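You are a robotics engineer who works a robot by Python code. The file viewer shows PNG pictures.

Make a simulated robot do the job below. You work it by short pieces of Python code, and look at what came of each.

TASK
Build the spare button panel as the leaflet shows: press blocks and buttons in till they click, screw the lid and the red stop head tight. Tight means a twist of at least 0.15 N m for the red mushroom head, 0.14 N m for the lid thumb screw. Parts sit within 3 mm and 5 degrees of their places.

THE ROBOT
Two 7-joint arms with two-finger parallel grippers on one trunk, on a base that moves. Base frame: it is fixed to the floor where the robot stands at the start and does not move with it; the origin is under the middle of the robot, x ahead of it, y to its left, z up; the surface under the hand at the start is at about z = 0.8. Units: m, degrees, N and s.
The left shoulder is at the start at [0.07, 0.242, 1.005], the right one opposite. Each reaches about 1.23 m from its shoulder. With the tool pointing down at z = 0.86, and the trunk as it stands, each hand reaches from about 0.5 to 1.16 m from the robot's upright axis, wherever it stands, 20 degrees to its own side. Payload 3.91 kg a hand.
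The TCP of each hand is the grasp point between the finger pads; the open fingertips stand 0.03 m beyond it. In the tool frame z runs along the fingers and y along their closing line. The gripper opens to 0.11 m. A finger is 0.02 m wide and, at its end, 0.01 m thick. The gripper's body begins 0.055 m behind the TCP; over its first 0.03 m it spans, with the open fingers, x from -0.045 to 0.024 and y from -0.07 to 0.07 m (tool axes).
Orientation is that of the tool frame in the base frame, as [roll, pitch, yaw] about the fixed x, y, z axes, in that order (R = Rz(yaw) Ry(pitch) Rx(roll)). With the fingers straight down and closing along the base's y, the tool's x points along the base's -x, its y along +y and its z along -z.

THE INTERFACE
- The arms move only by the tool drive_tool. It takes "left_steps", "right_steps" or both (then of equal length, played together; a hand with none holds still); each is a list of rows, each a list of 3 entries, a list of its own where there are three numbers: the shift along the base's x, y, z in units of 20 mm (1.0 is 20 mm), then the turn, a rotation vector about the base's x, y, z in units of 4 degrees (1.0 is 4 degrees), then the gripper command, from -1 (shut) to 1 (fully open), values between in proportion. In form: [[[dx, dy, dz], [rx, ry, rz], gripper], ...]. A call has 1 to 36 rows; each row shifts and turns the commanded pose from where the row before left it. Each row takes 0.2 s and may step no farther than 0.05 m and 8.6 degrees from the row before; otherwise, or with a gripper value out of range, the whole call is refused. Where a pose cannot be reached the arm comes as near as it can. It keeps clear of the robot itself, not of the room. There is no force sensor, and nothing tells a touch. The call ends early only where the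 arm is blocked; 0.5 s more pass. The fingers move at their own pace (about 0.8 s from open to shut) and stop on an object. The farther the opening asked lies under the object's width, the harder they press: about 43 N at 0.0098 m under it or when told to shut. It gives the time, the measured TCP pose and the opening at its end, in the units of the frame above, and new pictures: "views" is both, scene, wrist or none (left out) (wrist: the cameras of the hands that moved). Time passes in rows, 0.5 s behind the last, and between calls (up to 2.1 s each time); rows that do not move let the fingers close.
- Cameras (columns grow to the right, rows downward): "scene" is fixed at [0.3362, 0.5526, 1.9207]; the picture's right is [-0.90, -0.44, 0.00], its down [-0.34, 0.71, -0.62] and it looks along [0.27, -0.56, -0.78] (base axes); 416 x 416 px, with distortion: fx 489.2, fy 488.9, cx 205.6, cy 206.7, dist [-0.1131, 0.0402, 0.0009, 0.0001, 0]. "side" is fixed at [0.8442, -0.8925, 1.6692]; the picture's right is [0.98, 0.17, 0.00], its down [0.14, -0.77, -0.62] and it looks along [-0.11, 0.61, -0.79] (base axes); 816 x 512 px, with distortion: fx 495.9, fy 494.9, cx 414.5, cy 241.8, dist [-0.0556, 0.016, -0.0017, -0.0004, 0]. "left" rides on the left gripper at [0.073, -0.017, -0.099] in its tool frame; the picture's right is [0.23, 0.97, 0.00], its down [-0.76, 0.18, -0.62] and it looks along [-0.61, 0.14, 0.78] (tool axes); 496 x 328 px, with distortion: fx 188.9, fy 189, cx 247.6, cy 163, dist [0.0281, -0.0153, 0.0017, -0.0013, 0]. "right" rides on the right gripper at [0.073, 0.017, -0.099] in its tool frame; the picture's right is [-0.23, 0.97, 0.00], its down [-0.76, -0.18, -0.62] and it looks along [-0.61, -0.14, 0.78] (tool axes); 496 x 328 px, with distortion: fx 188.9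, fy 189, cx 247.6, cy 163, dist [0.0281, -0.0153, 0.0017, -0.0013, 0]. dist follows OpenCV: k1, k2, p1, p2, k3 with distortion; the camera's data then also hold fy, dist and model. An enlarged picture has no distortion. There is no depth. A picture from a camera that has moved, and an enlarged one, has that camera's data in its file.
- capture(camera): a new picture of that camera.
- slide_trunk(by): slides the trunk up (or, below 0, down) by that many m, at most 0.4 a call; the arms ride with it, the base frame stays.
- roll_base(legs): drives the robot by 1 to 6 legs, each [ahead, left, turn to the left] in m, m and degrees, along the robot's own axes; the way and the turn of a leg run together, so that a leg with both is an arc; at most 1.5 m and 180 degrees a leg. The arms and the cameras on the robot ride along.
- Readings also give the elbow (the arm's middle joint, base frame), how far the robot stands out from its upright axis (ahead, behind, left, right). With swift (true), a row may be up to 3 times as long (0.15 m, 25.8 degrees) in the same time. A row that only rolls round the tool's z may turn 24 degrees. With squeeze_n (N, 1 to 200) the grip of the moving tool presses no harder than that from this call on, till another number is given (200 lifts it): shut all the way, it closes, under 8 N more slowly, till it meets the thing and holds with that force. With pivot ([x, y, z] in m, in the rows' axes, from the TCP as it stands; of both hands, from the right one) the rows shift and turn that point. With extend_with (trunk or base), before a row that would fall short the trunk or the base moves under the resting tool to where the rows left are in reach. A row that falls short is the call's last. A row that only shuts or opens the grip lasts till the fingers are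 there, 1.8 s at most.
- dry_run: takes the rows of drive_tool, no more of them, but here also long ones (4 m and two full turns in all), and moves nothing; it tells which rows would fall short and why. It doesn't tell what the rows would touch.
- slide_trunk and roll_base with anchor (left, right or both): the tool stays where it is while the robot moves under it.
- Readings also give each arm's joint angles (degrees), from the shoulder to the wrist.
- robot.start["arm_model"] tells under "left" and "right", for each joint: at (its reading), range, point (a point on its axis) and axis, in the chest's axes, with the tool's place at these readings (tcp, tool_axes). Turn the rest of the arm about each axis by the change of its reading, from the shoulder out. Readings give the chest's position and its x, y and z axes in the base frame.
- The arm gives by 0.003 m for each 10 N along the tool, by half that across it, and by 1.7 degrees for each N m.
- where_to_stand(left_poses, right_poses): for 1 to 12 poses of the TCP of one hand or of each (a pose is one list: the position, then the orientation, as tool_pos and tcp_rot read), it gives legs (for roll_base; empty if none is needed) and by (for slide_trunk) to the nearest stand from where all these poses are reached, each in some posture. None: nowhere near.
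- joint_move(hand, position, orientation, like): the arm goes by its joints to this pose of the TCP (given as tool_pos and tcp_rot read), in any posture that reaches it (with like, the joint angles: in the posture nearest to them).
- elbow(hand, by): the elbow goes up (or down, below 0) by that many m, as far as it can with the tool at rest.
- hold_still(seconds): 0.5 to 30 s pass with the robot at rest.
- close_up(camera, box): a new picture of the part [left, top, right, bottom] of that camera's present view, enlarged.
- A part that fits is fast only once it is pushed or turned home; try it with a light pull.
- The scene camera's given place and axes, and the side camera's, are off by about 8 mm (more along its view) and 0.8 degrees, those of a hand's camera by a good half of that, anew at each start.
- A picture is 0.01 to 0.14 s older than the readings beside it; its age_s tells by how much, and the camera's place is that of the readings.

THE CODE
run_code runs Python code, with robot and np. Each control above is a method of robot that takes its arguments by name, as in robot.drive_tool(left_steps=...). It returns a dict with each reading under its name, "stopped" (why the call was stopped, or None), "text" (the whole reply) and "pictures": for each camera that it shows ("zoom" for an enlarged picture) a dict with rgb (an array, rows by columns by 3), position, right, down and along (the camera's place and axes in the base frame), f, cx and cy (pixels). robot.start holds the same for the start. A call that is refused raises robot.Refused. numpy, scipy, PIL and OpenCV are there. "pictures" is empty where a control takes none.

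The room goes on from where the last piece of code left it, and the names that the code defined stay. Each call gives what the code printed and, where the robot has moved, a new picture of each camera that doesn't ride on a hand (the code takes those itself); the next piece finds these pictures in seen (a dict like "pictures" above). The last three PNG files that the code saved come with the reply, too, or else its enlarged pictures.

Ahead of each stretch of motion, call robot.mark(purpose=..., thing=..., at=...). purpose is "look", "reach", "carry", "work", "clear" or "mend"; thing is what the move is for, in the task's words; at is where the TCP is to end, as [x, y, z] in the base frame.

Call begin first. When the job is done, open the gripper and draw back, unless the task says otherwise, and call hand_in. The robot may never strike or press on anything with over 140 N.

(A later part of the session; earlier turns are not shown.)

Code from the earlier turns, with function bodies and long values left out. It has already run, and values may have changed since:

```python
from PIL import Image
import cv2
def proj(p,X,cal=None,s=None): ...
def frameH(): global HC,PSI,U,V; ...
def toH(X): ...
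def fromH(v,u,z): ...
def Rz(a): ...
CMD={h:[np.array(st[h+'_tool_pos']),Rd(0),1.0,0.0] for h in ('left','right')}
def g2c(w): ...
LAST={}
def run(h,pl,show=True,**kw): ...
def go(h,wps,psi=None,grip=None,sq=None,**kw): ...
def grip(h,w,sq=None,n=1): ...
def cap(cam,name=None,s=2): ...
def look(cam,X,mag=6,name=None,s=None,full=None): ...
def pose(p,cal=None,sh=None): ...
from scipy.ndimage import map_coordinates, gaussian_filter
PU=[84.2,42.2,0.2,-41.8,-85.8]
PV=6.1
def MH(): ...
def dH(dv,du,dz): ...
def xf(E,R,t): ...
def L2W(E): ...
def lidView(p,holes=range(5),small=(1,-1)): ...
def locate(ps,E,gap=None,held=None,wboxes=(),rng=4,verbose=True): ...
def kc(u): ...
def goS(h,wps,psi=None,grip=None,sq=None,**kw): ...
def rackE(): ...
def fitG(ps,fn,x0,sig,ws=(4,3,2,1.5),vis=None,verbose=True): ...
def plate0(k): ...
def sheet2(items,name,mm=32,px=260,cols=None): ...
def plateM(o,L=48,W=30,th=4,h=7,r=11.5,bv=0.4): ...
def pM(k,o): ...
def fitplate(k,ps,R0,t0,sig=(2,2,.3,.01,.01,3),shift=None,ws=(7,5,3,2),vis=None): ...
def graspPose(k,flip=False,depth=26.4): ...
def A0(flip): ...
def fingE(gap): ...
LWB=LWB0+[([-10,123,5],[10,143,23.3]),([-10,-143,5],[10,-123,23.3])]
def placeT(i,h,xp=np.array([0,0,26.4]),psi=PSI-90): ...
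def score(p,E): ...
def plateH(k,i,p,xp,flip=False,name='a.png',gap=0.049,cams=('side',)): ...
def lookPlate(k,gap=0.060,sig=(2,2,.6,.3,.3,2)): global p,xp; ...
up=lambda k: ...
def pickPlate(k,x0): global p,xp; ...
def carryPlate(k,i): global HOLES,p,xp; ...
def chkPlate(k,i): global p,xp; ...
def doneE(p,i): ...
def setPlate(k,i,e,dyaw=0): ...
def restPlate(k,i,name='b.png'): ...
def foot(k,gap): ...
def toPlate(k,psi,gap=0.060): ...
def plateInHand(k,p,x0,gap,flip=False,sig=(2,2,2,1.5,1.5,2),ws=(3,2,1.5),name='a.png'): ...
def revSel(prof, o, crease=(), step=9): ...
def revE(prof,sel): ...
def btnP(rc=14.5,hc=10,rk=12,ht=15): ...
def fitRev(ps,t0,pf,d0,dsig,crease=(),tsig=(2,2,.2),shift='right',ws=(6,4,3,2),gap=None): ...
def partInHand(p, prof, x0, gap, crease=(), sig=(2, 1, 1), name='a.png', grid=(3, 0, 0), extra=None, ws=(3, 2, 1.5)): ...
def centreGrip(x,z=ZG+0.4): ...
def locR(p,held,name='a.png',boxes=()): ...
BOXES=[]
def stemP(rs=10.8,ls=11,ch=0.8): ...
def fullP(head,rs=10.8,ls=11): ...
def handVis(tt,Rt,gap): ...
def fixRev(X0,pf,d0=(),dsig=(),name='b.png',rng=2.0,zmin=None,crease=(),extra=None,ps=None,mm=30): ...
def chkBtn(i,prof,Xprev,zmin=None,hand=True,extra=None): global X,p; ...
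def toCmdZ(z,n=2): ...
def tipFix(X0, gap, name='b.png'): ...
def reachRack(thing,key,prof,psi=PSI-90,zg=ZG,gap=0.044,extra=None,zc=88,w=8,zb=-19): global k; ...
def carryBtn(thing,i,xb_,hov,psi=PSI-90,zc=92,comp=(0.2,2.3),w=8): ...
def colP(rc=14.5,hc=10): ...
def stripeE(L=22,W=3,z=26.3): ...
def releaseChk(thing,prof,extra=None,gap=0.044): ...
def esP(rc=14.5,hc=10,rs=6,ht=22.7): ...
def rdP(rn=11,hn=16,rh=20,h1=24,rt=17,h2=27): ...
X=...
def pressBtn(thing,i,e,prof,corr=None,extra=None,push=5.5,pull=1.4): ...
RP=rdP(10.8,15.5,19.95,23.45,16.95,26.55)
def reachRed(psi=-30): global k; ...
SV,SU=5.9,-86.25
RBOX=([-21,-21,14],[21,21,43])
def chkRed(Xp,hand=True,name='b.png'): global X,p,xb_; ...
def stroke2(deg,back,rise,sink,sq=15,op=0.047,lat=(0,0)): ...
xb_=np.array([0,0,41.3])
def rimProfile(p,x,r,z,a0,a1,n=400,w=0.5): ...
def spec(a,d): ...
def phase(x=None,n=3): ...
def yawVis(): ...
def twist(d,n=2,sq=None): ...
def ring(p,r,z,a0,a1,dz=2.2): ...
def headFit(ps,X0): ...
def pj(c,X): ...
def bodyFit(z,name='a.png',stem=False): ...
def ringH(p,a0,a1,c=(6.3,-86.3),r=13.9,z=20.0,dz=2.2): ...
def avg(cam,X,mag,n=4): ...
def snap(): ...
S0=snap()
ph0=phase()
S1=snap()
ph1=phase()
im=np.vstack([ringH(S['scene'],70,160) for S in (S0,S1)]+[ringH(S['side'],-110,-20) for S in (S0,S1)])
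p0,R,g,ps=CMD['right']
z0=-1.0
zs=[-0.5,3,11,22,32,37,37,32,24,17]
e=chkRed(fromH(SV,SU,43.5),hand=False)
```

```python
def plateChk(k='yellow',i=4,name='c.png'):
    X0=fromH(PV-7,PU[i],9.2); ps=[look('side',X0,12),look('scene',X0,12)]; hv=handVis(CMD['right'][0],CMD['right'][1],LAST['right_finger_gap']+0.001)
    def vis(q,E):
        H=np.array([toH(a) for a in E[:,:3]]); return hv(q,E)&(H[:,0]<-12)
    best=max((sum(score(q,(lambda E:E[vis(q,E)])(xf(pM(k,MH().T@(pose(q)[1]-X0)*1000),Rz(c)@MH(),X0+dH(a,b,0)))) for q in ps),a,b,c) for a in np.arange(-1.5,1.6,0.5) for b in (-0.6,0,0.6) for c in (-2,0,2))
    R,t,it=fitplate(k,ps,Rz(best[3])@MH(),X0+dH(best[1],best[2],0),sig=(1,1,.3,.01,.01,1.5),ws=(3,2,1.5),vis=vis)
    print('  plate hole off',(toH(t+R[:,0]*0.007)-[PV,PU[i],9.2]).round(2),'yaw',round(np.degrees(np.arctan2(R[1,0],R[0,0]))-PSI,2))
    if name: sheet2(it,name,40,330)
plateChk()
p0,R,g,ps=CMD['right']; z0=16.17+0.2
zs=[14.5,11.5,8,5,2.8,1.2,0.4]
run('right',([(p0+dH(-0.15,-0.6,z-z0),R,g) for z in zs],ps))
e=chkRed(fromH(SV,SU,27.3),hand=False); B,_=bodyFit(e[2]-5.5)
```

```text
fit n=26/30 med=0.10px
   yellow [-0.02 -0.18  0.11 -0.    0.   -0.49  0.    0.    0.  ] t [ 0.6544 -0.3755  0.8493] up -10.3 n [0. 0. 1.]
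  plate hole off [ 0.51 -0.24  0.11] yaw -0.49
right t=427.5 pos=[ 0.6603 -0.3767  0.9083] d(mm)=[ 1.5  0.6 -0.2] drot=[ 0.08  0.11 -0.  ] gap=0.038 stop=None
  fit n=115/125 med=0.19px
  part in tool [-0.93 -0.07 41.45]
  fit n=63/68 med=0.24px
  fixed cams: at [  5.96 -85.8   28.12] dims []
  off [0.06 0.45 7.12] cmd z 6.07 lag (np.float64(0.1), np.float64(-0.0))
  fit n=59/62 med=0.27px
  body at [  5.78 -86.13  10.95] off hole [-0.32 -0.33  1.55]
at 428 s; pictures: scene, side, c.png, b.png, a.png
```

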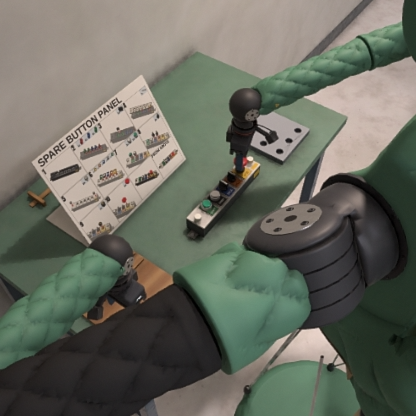

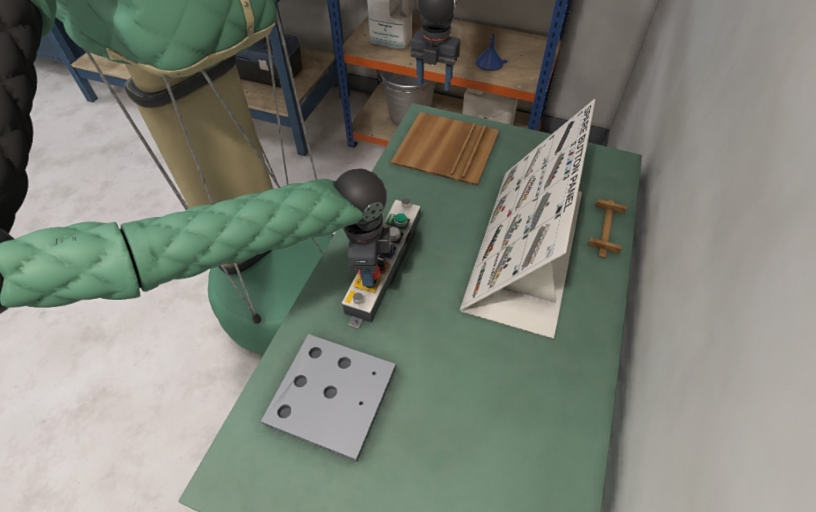

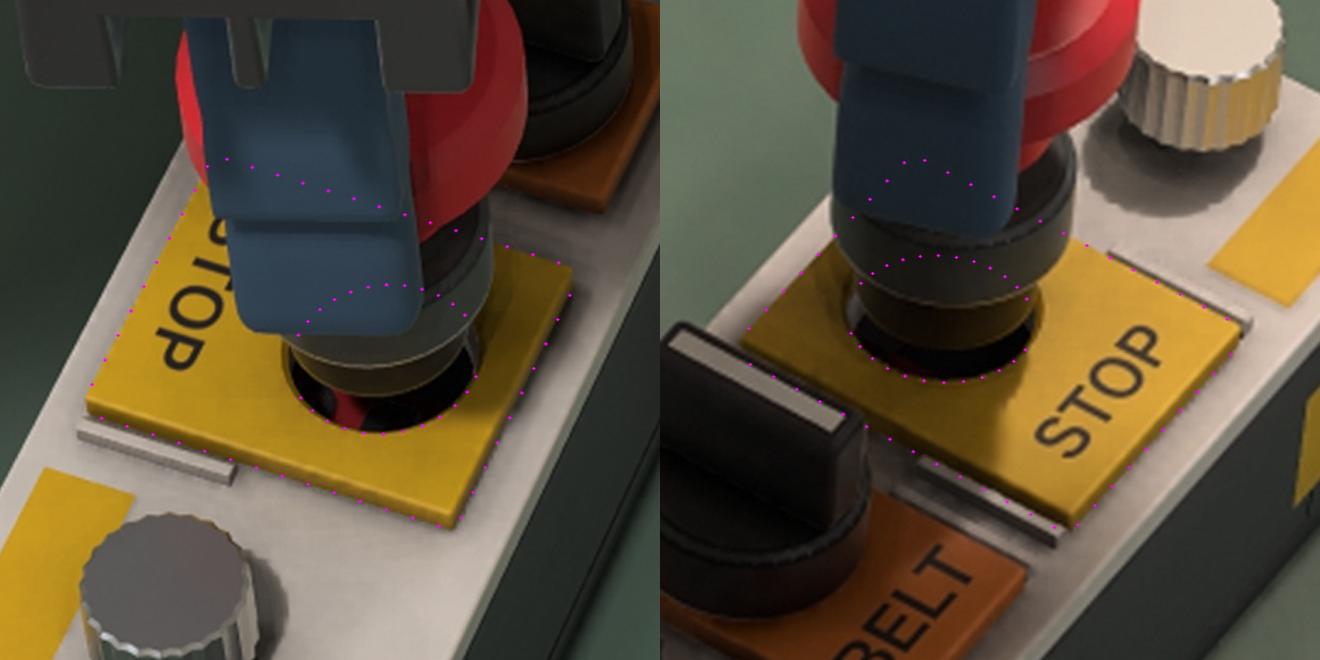

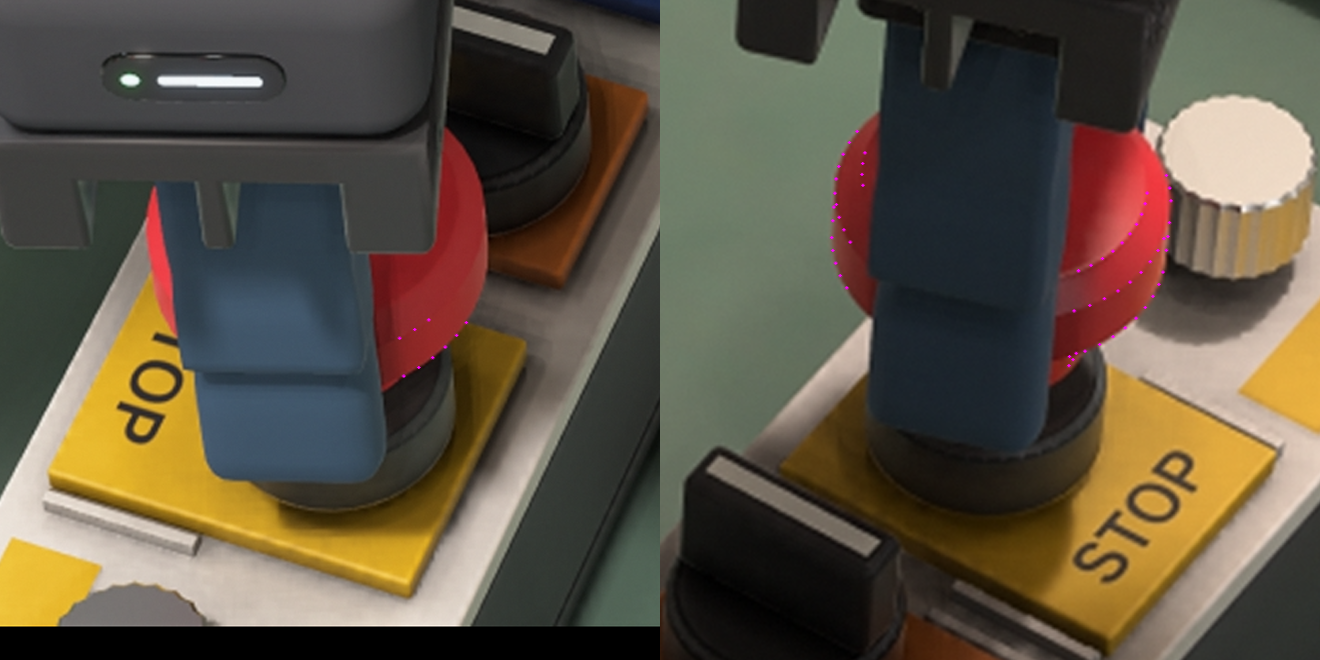

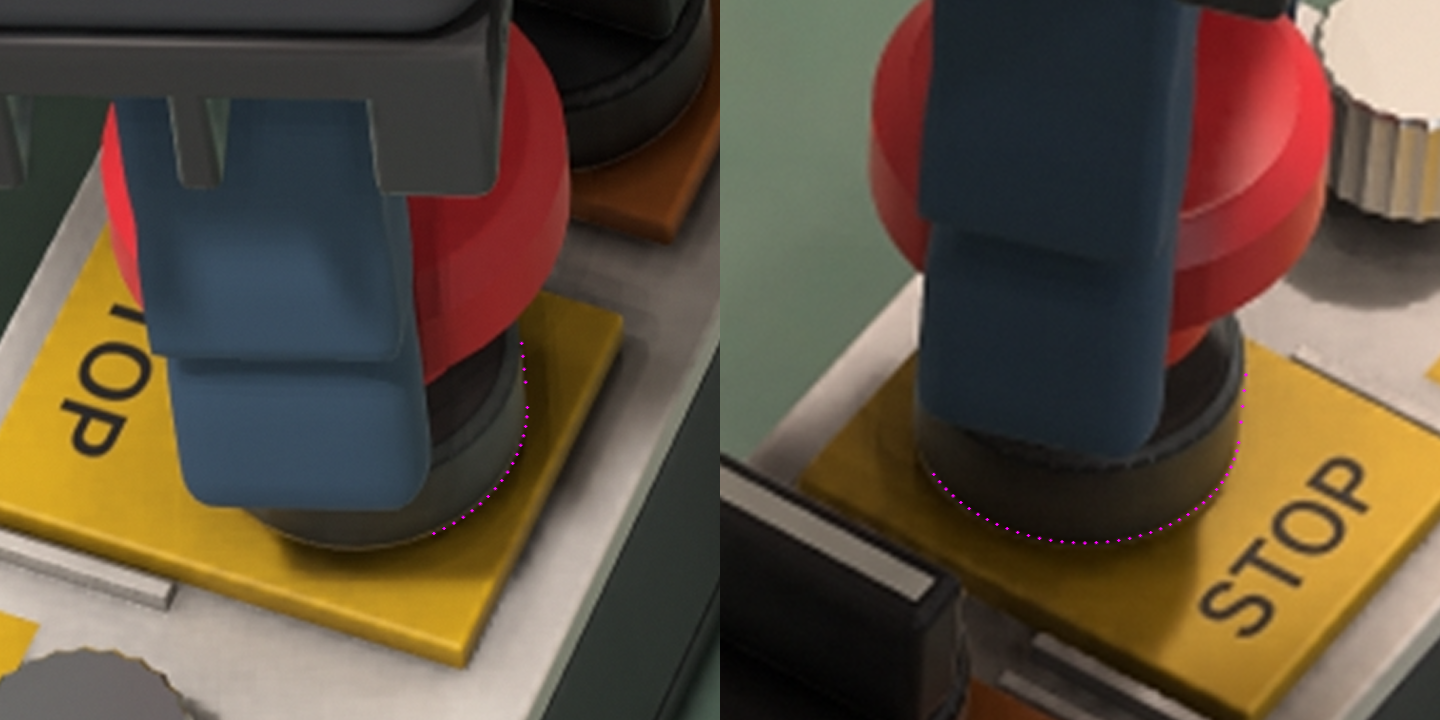

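```python
go('right',[CMD['right'][0]+dH(0,0,-1.0)],n=2)
e=chkRed(fromH(SV,SU,27.8),hand=False,name=None)
go('right',[CMD['right'][0]+dH(0,0,-6.5)],n=4)
e=chkRed(fromH(SV,SU,26.6),hand=False); B,_=bodyFit(0)
```

```text
right t=428.1 pos=[ 0.66   -0.377   0.9082] d(mm)=[1.2 0.3 0.7] drot=[0.1  0.02 0.  ] gap=0.038 stop=None
  fit n=115/125 med=0.19px
  part in tool [-0.92 -0.1  41.44]
  fit n=63/69 med=0.25px
  fixed cams: at [  5.77 -86.18  28.01] dims []
  off [-0.13  0.07  7.01] cmd z 5.08 lag (np.float64(0.12), np.float64(0.0))
right t=429.0 pos=[ 0.6601 -0.3779  0.9073] d(mm)=[ 1.3 -0.6  6.3] drot=[-0.07 -0.21 -0.  ] gap=0.038 stop=None
  fit n=115/125 med=0.16px
  part in tool [-0.94 -0.08 41.5 ]
  fit n=63/69 med=0.18px
  fixed cams: at [  5.6  -86.42  26.52] dims []
  off [-0.3  -0.17  5.52] cmd z -1.48 lag (np.float64(0.09), np.float64(-0.0))
  fit n=38/38 med=0.27px
  body at [  5.68 -86.49   9.66] off hole [-0.42 -0.69  0.26]
at 429 s; pictures: scene, side, b.png, a.png
```

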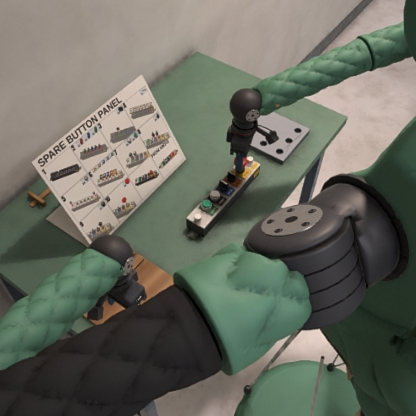

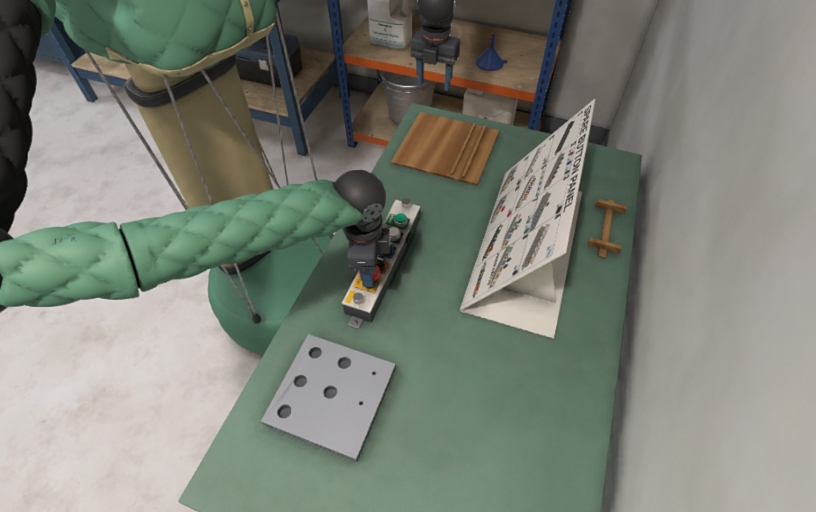

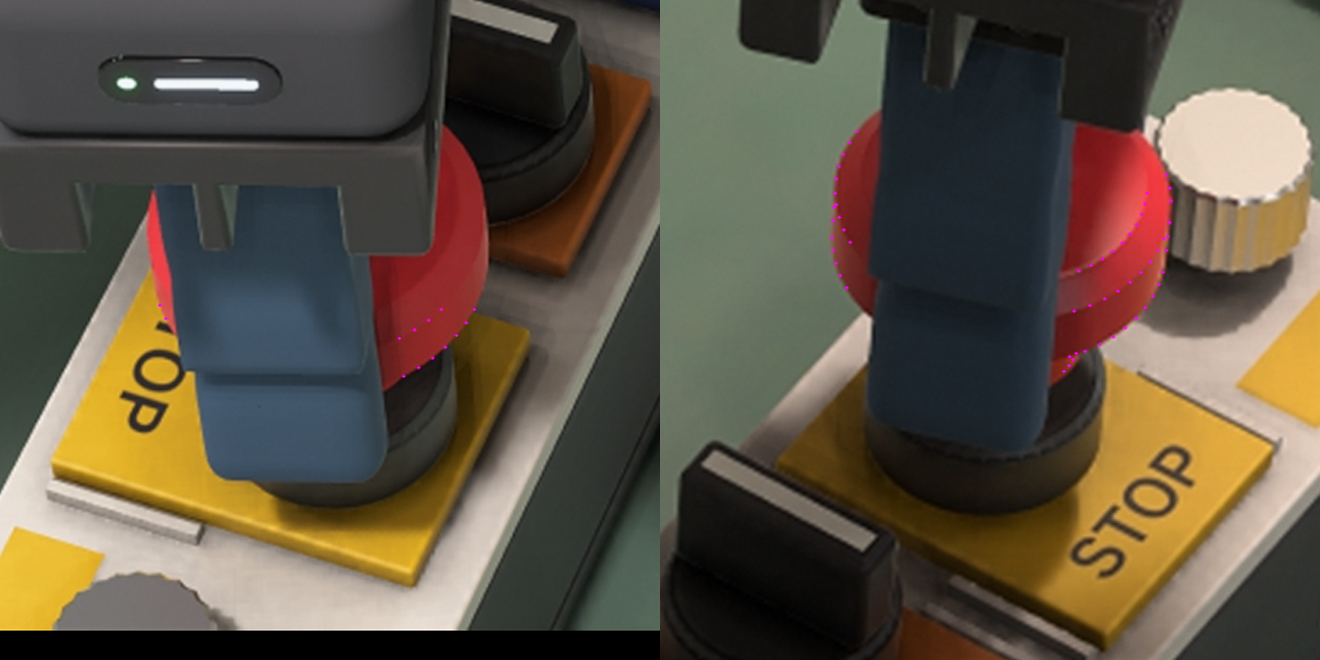

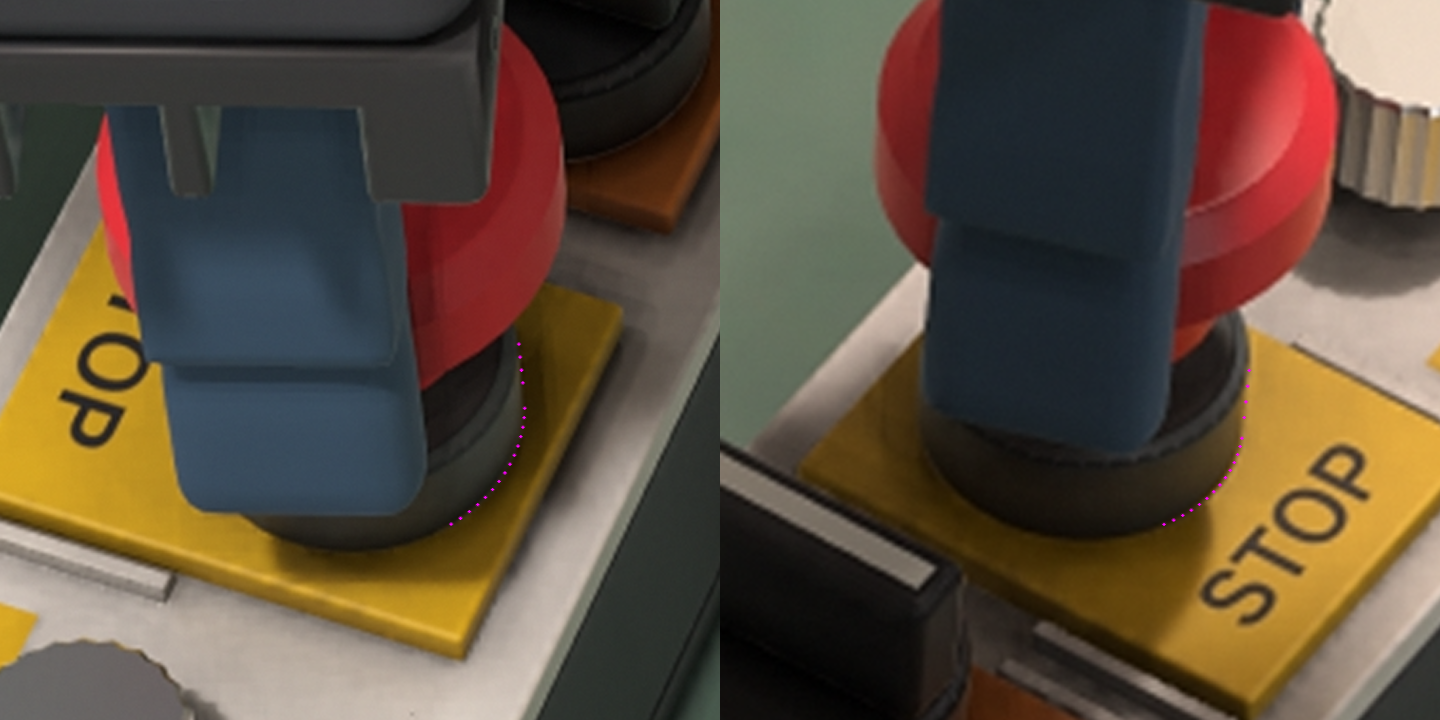

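```python
p0,R,g,ps=CMD['right']; q=p0+dH(-0.6,-0.5,0)
robot.mark(purpose='work',thing='red mushroom head',at=[float(a) for a in fromH(SV,SU,21+xb_[2])])
run('right',([(q+dH(0,0,2.2),R,g),(q+dH(0,0,4.6),R,g),(q+dH(0,0,4.6),R,g2c(0.047))],ps))
def openFit():
    global xo,X
    k=look('right',CMD['right'][0]+[0,0,-0.022],3.2,full=cap('right'))
    xo=partInHand(k,RP,[0,0,40.5],LAST['right_finger_gap'],grid=(2.4,2,2),sig=(2,2,2),name='c.png',crease=(4,5))
    X,_=fixRev(fromH(SV,SU,21+hz),lambda:RP,crease=(4,5),name='b.png',mm=40,rng=1.0,ps=[look('side',fromH(SV,SU,38),12),look('scene',fromH(SV,SU,38),12)]); print('  head off',(toH(X)-[SV,SU,21]).round(2),'cmd',(toH(CMD['right'][0])-[SV,SU,21]).round(2),'head-tool (H)',((CMD['right'][1]@xo)@MH()).round(2))
hz=5.5; openFit()
```

```text
right t=430.1 pos=[ 0.6587 -0.3777  0.9055] d(mm)=[ 0.5  0.  -0.1] drot=[ 0.08  0.11 -0.  ] gap=0.0469 stop=None
  fit n=133/142 med=0.10px
  part in tool [-1.34  0.46 38.97]
  fit n=65/71 med=0.19px
  fixed cams: at [  5.51 -86.48  26.66] dims []
  head off [-0.39 -0.23  5.66] cmd [-2.24 -1.24 44.62] head-tool (H) [  1.12   0.87 -38.97]
at 430 s; pictures: scene, side, c.png, b.png
```

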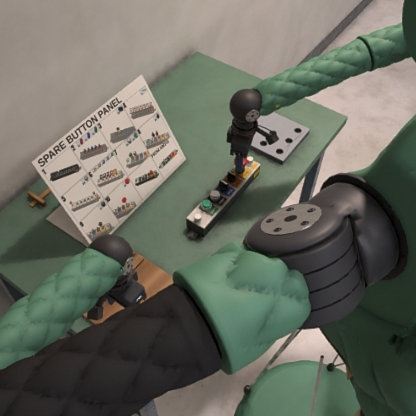

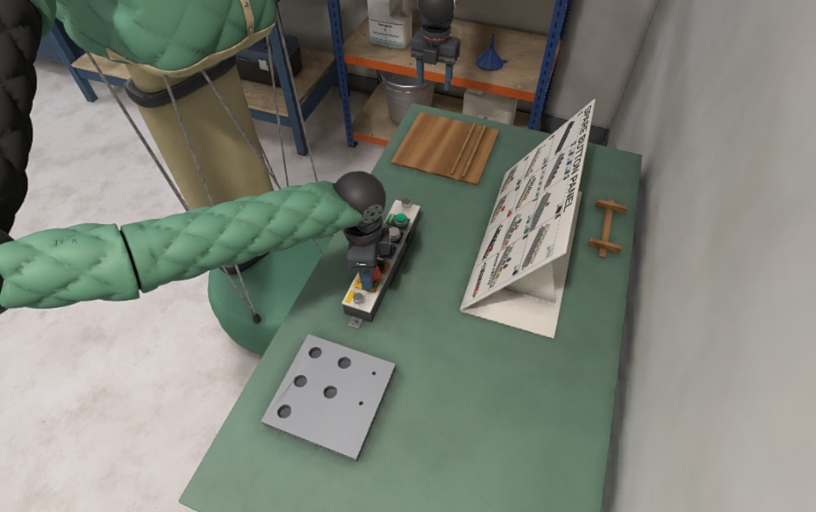

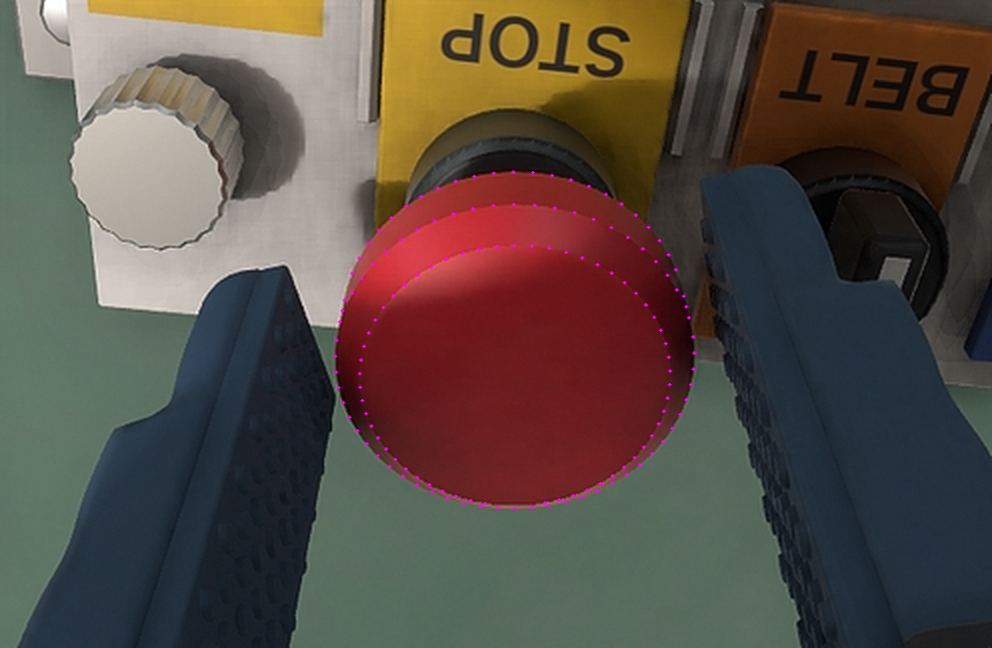

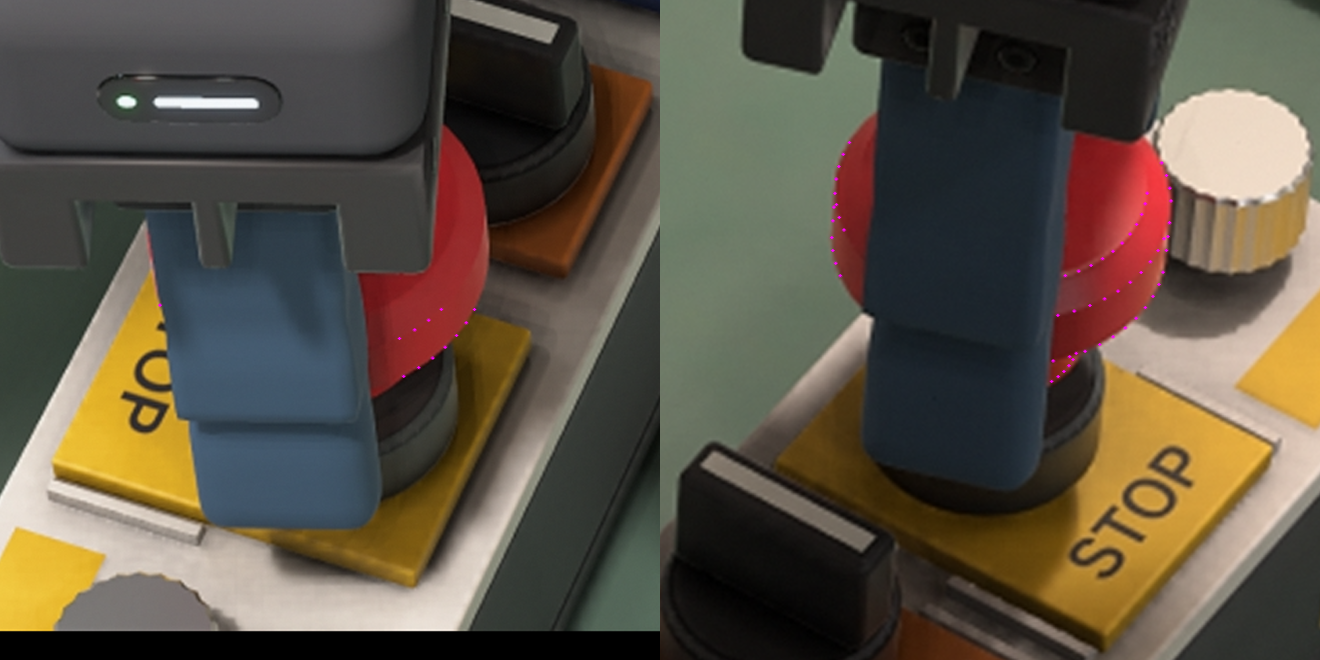

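```python
p0,R,g,ps=CMD['right']
go('right',[p0+dH(1.15,0.85,1.5)],psi=ps+18,n=3,rspan=(0,1))
openFit(); S0=snap()
```

```text
right t=431.1 pos=[ 0.6601 -0.3785  0.9065] d(mm)=[ 0.7 -1.4 -0.6] drot=[ 0.13 -0.04  0.3 ] gap=0.0469 stop=None
  fit n=132/142 med=0.17px
  part in tool [ 0.07 -0.07 40.71]
  fit n=64/69 med=0.15px
  fixed cams: at [  5.5  -86.51  26.6 ] dims []
  head off [-0.4  -0.26  5.6 ] cmd [-1.09 -0.39 46.12] head-tool (H) [ -0.01  -0.1  -40.71]
at 431 s; pictures: scene, side, c.png, b.png
```

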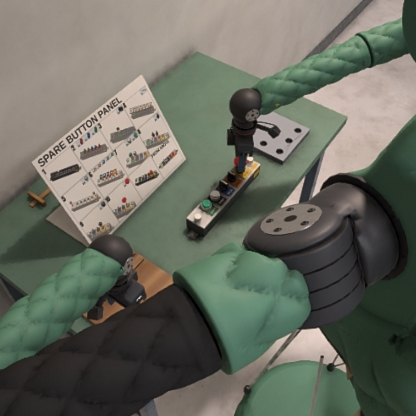

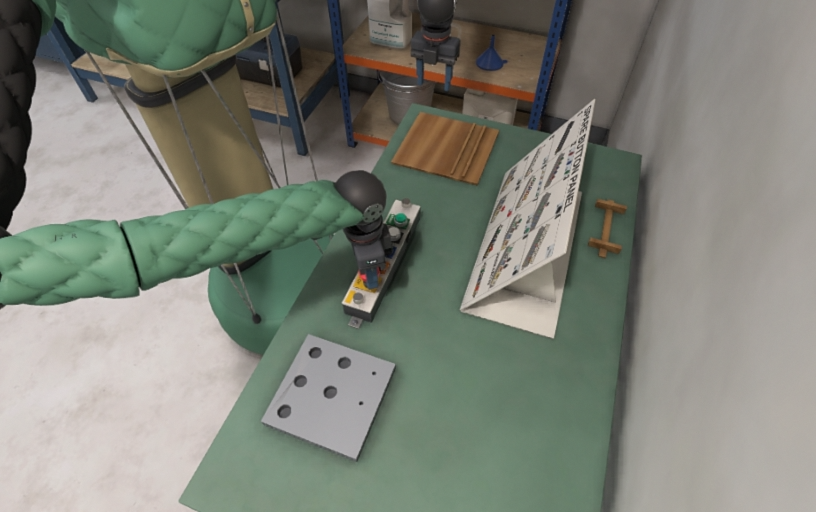

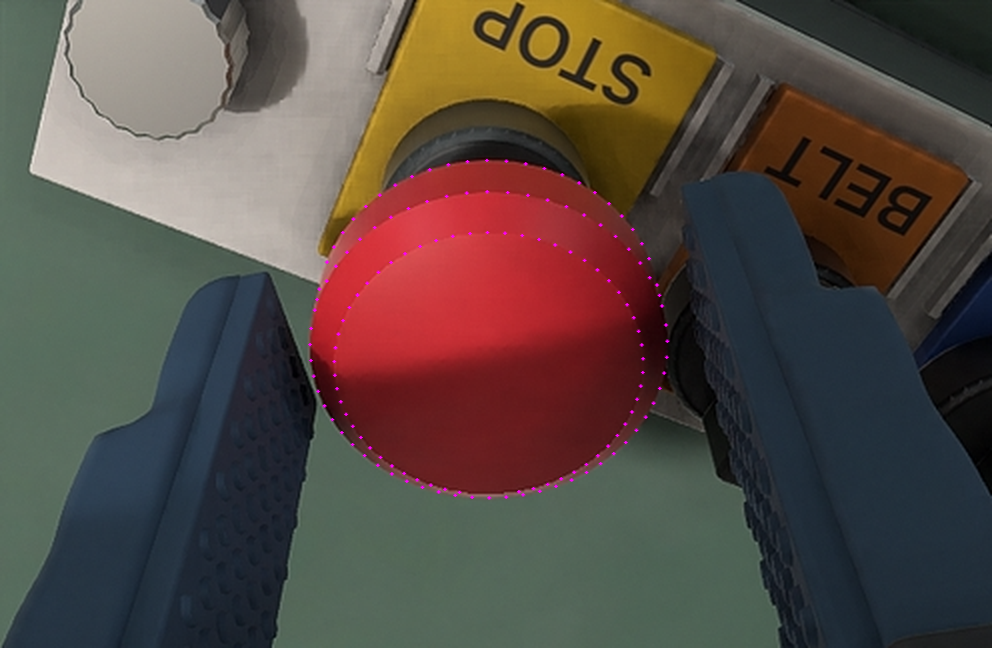

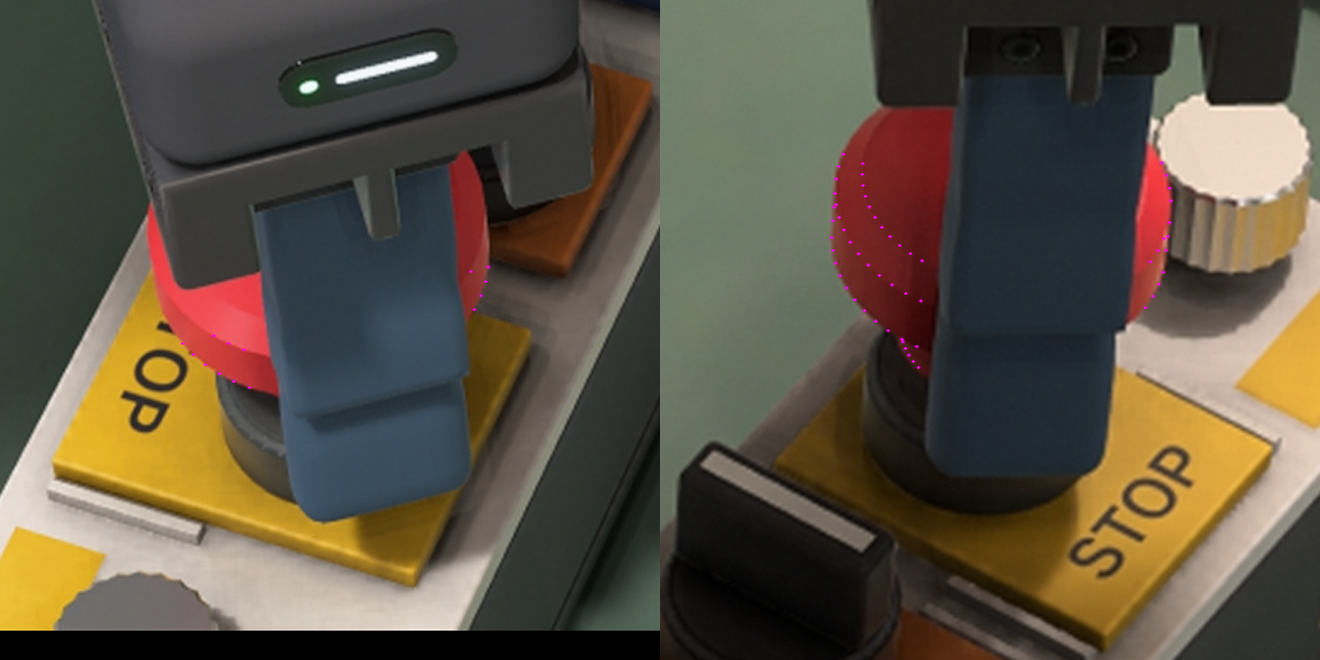

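```python
xb_=xo.copy()
def collarStrip():
    F=cap('right'); p=look('right',fromH(0,PU[4]-10,10),1.8,full=F); E=np.vstack([lidView(p,[],small=()),doneE(p,0)]); E=L2W(E[E[:,2]>-20])
    locate([p],E,LAST['right_finger_gap']+0.001,RBOX,LWB+BOXES,rng=3,verbose=False)
    q=avg('right',fromH(SV,SU,21)+CMD['right'][1]@[0.012,0,0],6); o=toH(pose(q)[1]); az=np.degrees(np.arctan2(o[1]-SU,o[0]-SV)); a0=9*round(az/9)-45
    s=ringH(q,a0,a0+90,c=(SV,SU+0.55),z=20.0,dz=3); I=s.astype(float)-128; a=np.radians(np.linspace(a0,a0+90,700)); c=(I*np.hanning(700))@np.exp(-1j*40*a); j=abs(c).argmax()
    print('  collar phase',round((-np.degrees(np.angle(c[j]))/40)%9,2),'row',j,'az',round(az)); return s
grip('right',0.0,sq=3); print(LAST['right_finger_gap'])
ph0=phase(); st=[collarStrip()]; S0=snap()
twist(-22.5,n=4); ph1=phase(); st.append(collarStrip()); S1=snap(); print(ph0,ph1)
im=np.vstack(st+[ringH(S['scene'],50,140,c=(SV,SU)) for S in (S0,S1)])
Image.fromarray(cv2.resize(im,None,fx=1.5,fy=2.5)).save('a.png')
e=chkRed(fromH(SV,SU,26.5),hand=False)
```

```text
right t=432.0 pos=[ 0.6602 -0.3785  0.9067] d(mm)=[ 0.8 -1.4 -0.4] drot=[0.18 0.09 0.2 ] gap=0.0389 stop=None
0.0389
  fit n=93/95 med=0.25px
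  part in tool [ 0.11 -0.03 40.68]
  phase in hand [2.34 2.53 2.43 2.53 2.39 2.52] amp 0.028
  collar phase 6.0 row 43 az -155
-22.5 lag (np.float64(0.09), np.float64(-0.1)) 0.05 gap 0.0389 J7 -139.5
  fit n=96/98 med=0.21px
  part in tool [ 0.23  0.05 40.58]
  phase in hand [2.62 2.92 2.6  2.92 2.6  2.9 ] amp 0.028
  collar phase 1.86 row 29 az -178
2.4767960817917345 2.8106988485524447
  fit n=119/127 med=0.13px
  part in tool [ 0.26  0.02 40.62]
  fit n=62/66 med=0.24px
  fixed cams: at [  5.68 -86.53  26.65] dims []
  off [-0.22 -0.28  5.65] cmd z 5.49 lag (np.float64(0.09), np.float64(-0.1))
at 434 s; pictures: scene, side, a.png, b.png
```

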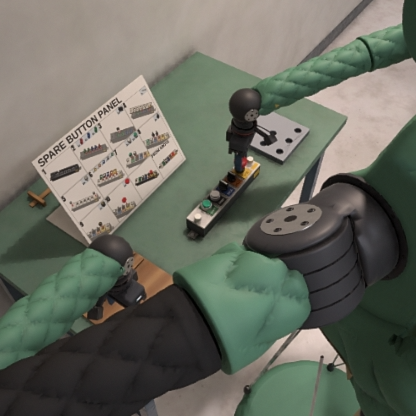

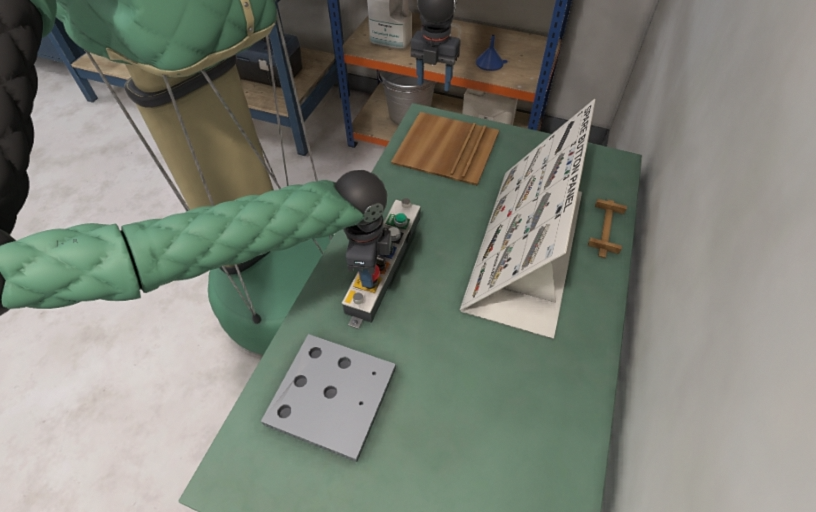

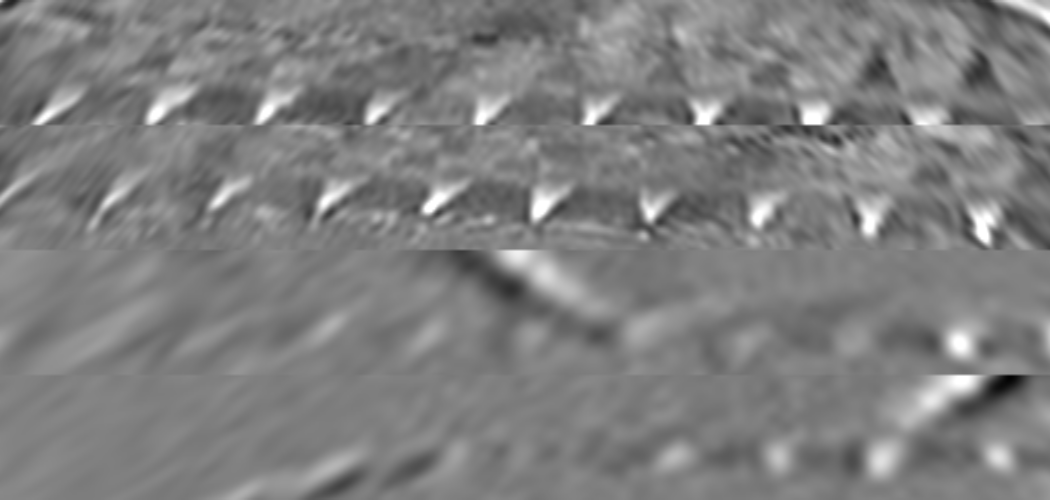

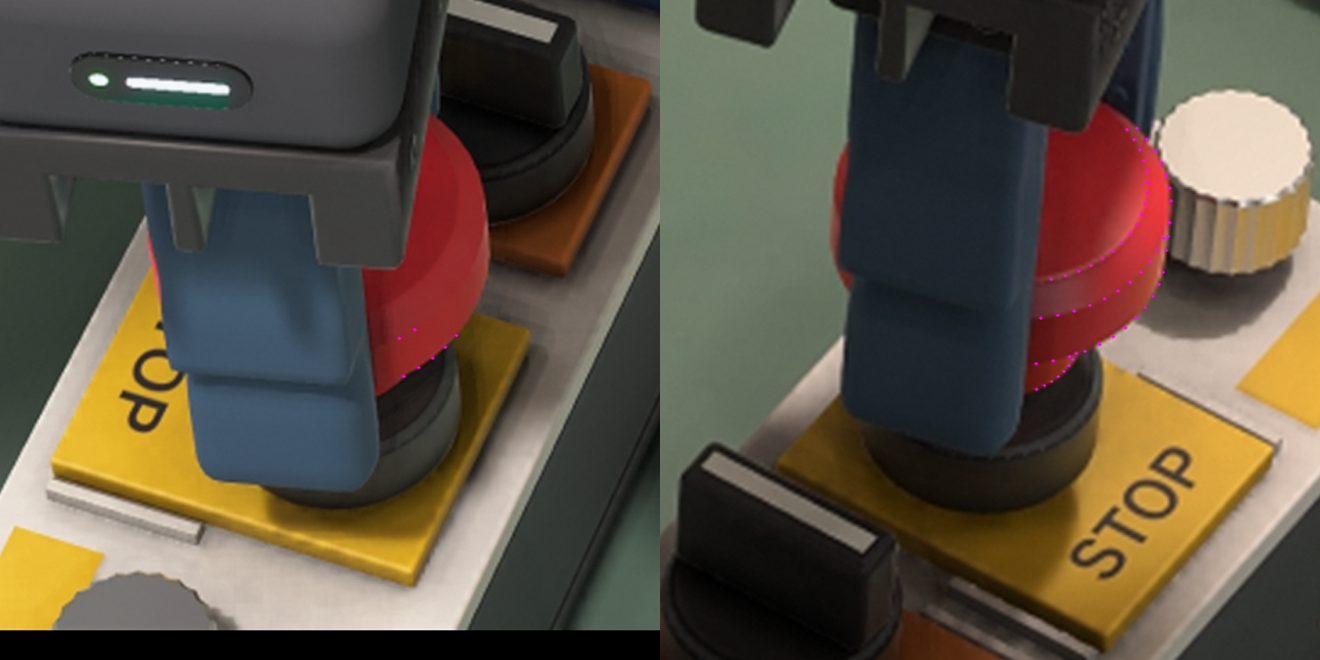

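```python
import inspect
FULL={}
s=cap('side','a.png',2); c=cap('scene','b.png',2)
p=look('side',fromH(SV,SU,25),5,name='c.png',full=s)
print(toH(CMD['right'][0]),CMD['right'][3],CMD['left'][0]); print(LAST['text'])
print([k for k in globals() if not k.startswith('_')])
```

```text
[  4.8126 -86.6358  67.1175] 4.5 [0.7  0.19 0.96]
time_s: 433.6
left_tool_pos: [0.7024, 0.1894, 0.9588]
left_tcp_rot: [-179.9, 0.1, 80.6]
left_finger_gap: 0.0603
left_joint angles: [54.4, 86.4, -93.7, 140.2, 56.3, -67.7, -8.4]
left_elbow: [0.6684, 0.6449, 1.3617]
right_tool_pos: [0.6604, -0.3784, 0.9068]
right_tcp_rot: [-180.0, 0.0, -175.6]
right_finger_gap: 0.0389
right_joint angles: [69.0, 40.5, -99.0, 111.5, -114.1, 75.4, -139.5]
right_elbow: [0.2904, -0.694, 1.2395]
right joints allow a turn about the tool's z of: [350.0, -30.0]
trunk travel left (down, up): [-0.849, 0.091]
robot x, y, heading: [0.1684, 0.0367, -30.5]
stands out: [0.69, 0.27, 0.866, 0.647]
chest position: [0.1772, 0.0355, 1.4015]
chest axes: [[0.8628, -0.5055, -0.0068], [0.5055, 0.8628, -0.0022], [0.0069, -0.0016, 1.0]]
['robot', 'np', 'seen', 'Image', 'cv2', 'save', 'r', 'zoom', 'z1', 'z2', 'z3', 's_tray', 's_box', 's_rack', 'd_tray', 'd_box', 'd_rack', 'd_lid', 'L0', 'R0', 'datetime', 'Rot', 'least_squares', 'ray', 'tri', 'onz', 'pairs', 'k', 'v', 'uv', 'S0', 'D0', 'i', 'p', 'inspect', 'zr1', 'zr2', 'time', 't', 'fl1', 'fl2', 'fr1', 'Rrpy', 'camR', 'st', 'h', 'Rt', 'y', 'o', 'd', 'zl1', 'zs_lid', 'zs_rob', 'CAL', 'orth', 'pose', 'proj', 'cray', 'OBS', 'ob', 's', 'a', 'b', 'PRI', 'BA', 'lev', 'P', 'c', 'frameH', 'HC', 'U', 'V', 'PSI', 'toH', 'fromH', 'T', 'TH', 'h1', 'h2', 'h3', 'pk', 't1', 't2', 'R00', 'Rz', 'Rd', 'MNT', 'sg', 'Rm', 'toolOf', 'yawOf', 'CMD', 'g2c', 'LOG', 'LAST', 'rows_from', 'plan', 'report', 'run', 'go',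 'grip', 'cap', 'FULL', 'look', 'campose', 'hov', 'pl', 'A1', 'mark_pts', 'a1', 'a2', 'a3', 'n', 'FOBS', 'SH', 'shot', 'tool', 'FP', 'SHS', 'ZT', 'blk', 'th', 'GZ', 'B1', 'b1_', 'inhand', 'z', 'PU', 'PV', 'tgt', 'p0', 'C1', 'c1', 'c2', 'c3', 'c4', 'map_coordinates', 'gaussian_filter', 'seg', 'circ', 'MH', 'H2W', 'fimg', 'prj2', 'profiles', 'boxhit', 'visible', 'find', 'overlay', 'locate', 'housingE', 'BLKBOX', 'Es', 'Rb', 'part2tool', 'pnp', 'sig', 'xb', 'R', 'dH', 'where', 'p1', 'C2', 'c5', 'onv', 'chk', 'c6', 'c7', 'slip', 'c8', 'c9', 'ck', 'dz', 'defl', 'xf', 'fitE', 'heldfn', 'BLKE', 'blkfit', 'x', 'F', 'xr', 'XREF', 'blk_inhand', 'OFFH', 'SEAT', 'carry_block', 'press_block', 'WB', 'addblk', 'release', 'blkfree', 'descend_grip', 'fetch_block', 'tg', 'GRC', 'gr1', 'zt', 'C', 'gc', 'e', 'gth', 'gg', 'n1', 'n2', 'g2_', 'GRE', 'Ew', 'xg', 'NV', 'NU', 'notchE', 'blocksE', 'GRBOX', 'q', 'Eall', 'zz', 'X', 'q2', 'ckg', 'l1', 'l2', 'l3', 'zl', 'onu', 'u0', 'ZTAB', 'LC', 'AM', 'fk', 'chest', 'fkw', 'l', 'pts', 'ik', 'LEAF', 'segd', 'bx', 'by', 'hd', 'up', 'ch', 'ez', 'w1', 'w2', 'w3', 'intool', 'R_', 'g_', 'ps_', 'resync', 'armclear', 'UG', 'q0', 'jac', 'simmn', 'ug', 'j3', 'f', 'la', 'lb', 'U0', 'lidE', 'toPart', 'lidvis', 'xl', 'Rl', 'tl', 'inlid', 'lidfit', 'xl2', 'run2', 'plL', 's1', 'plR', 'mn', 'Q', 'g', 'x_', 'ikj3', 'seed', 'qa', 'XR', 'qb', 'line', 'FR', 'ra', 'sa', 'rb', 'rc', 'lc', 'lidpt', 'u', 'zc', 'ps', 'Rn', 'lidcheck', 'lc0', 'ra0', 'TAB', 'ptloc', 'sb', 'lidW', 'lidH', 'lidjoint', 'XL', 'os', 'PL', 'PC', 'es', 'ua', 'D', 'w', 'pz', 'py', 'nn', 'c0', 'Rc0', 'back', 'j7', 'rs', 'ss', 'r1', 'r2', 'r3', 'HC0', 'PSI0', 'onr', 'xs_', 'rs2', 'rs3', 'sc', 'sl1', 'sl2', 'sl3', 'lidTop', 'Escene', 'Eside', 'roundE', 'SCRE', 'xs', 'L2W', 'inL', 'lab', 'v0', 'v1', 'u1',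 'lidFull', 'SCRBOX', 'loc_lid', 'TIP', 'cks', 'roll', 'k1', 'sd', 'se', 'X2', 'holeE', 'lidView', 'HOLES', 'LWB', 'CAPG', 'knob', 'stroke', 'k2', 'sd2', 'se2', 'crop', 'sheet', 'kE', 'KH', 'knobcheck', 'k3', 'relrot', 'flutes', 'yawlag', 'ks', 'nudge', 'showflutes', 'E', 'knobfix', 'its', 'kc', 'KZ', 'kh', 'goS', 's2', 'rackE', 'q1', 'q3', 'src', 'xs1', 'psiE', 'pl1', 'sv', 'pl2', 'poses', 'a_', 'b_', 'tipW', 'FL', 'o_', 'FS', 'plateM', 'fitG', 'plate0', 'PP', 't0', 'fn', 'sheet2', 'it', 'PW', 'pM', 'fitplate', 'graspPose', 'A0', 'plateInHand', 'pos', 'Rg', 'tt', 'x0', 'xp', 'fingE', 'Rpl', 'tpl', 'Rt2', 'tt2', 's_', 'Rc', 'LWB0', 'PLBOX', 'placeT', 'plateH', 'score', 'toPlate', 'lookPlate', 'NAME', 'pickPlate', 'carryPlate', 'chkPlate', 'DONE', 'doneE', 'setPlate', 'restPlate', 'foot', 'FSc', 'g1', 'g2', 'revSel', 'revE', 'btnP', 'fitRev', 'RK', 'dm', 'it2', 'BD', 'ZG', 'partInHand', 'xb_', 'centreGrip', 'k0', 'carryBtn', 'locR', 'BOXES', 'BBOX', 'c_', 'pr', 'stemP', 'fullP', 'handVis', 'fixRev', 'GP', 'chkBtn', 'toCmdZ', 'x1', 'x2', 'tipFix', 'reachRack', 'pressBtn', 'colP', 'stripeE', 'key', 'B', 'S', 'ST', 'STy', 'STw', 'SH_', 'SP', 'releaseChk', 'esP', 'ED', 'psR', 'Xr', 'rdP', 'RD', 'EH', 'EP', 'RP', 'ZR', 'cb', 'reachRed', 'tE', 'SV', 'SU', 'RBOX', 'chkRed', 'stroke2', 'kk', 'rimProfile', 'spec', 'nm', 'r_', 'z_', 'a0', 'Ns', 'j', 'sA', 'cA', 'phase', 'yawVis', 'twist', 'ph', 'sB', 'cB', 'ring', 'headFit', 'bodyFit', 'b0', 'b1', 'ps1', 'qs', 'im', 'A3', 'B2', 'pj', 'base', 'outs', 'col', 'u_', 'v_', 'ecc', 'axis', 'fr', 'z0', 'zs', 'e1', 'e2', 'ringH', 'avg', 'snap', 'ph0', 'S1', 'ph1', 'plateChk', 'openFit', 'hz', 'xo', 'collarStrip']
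at 434 s; pictures: a.png, b.png, c.png
```

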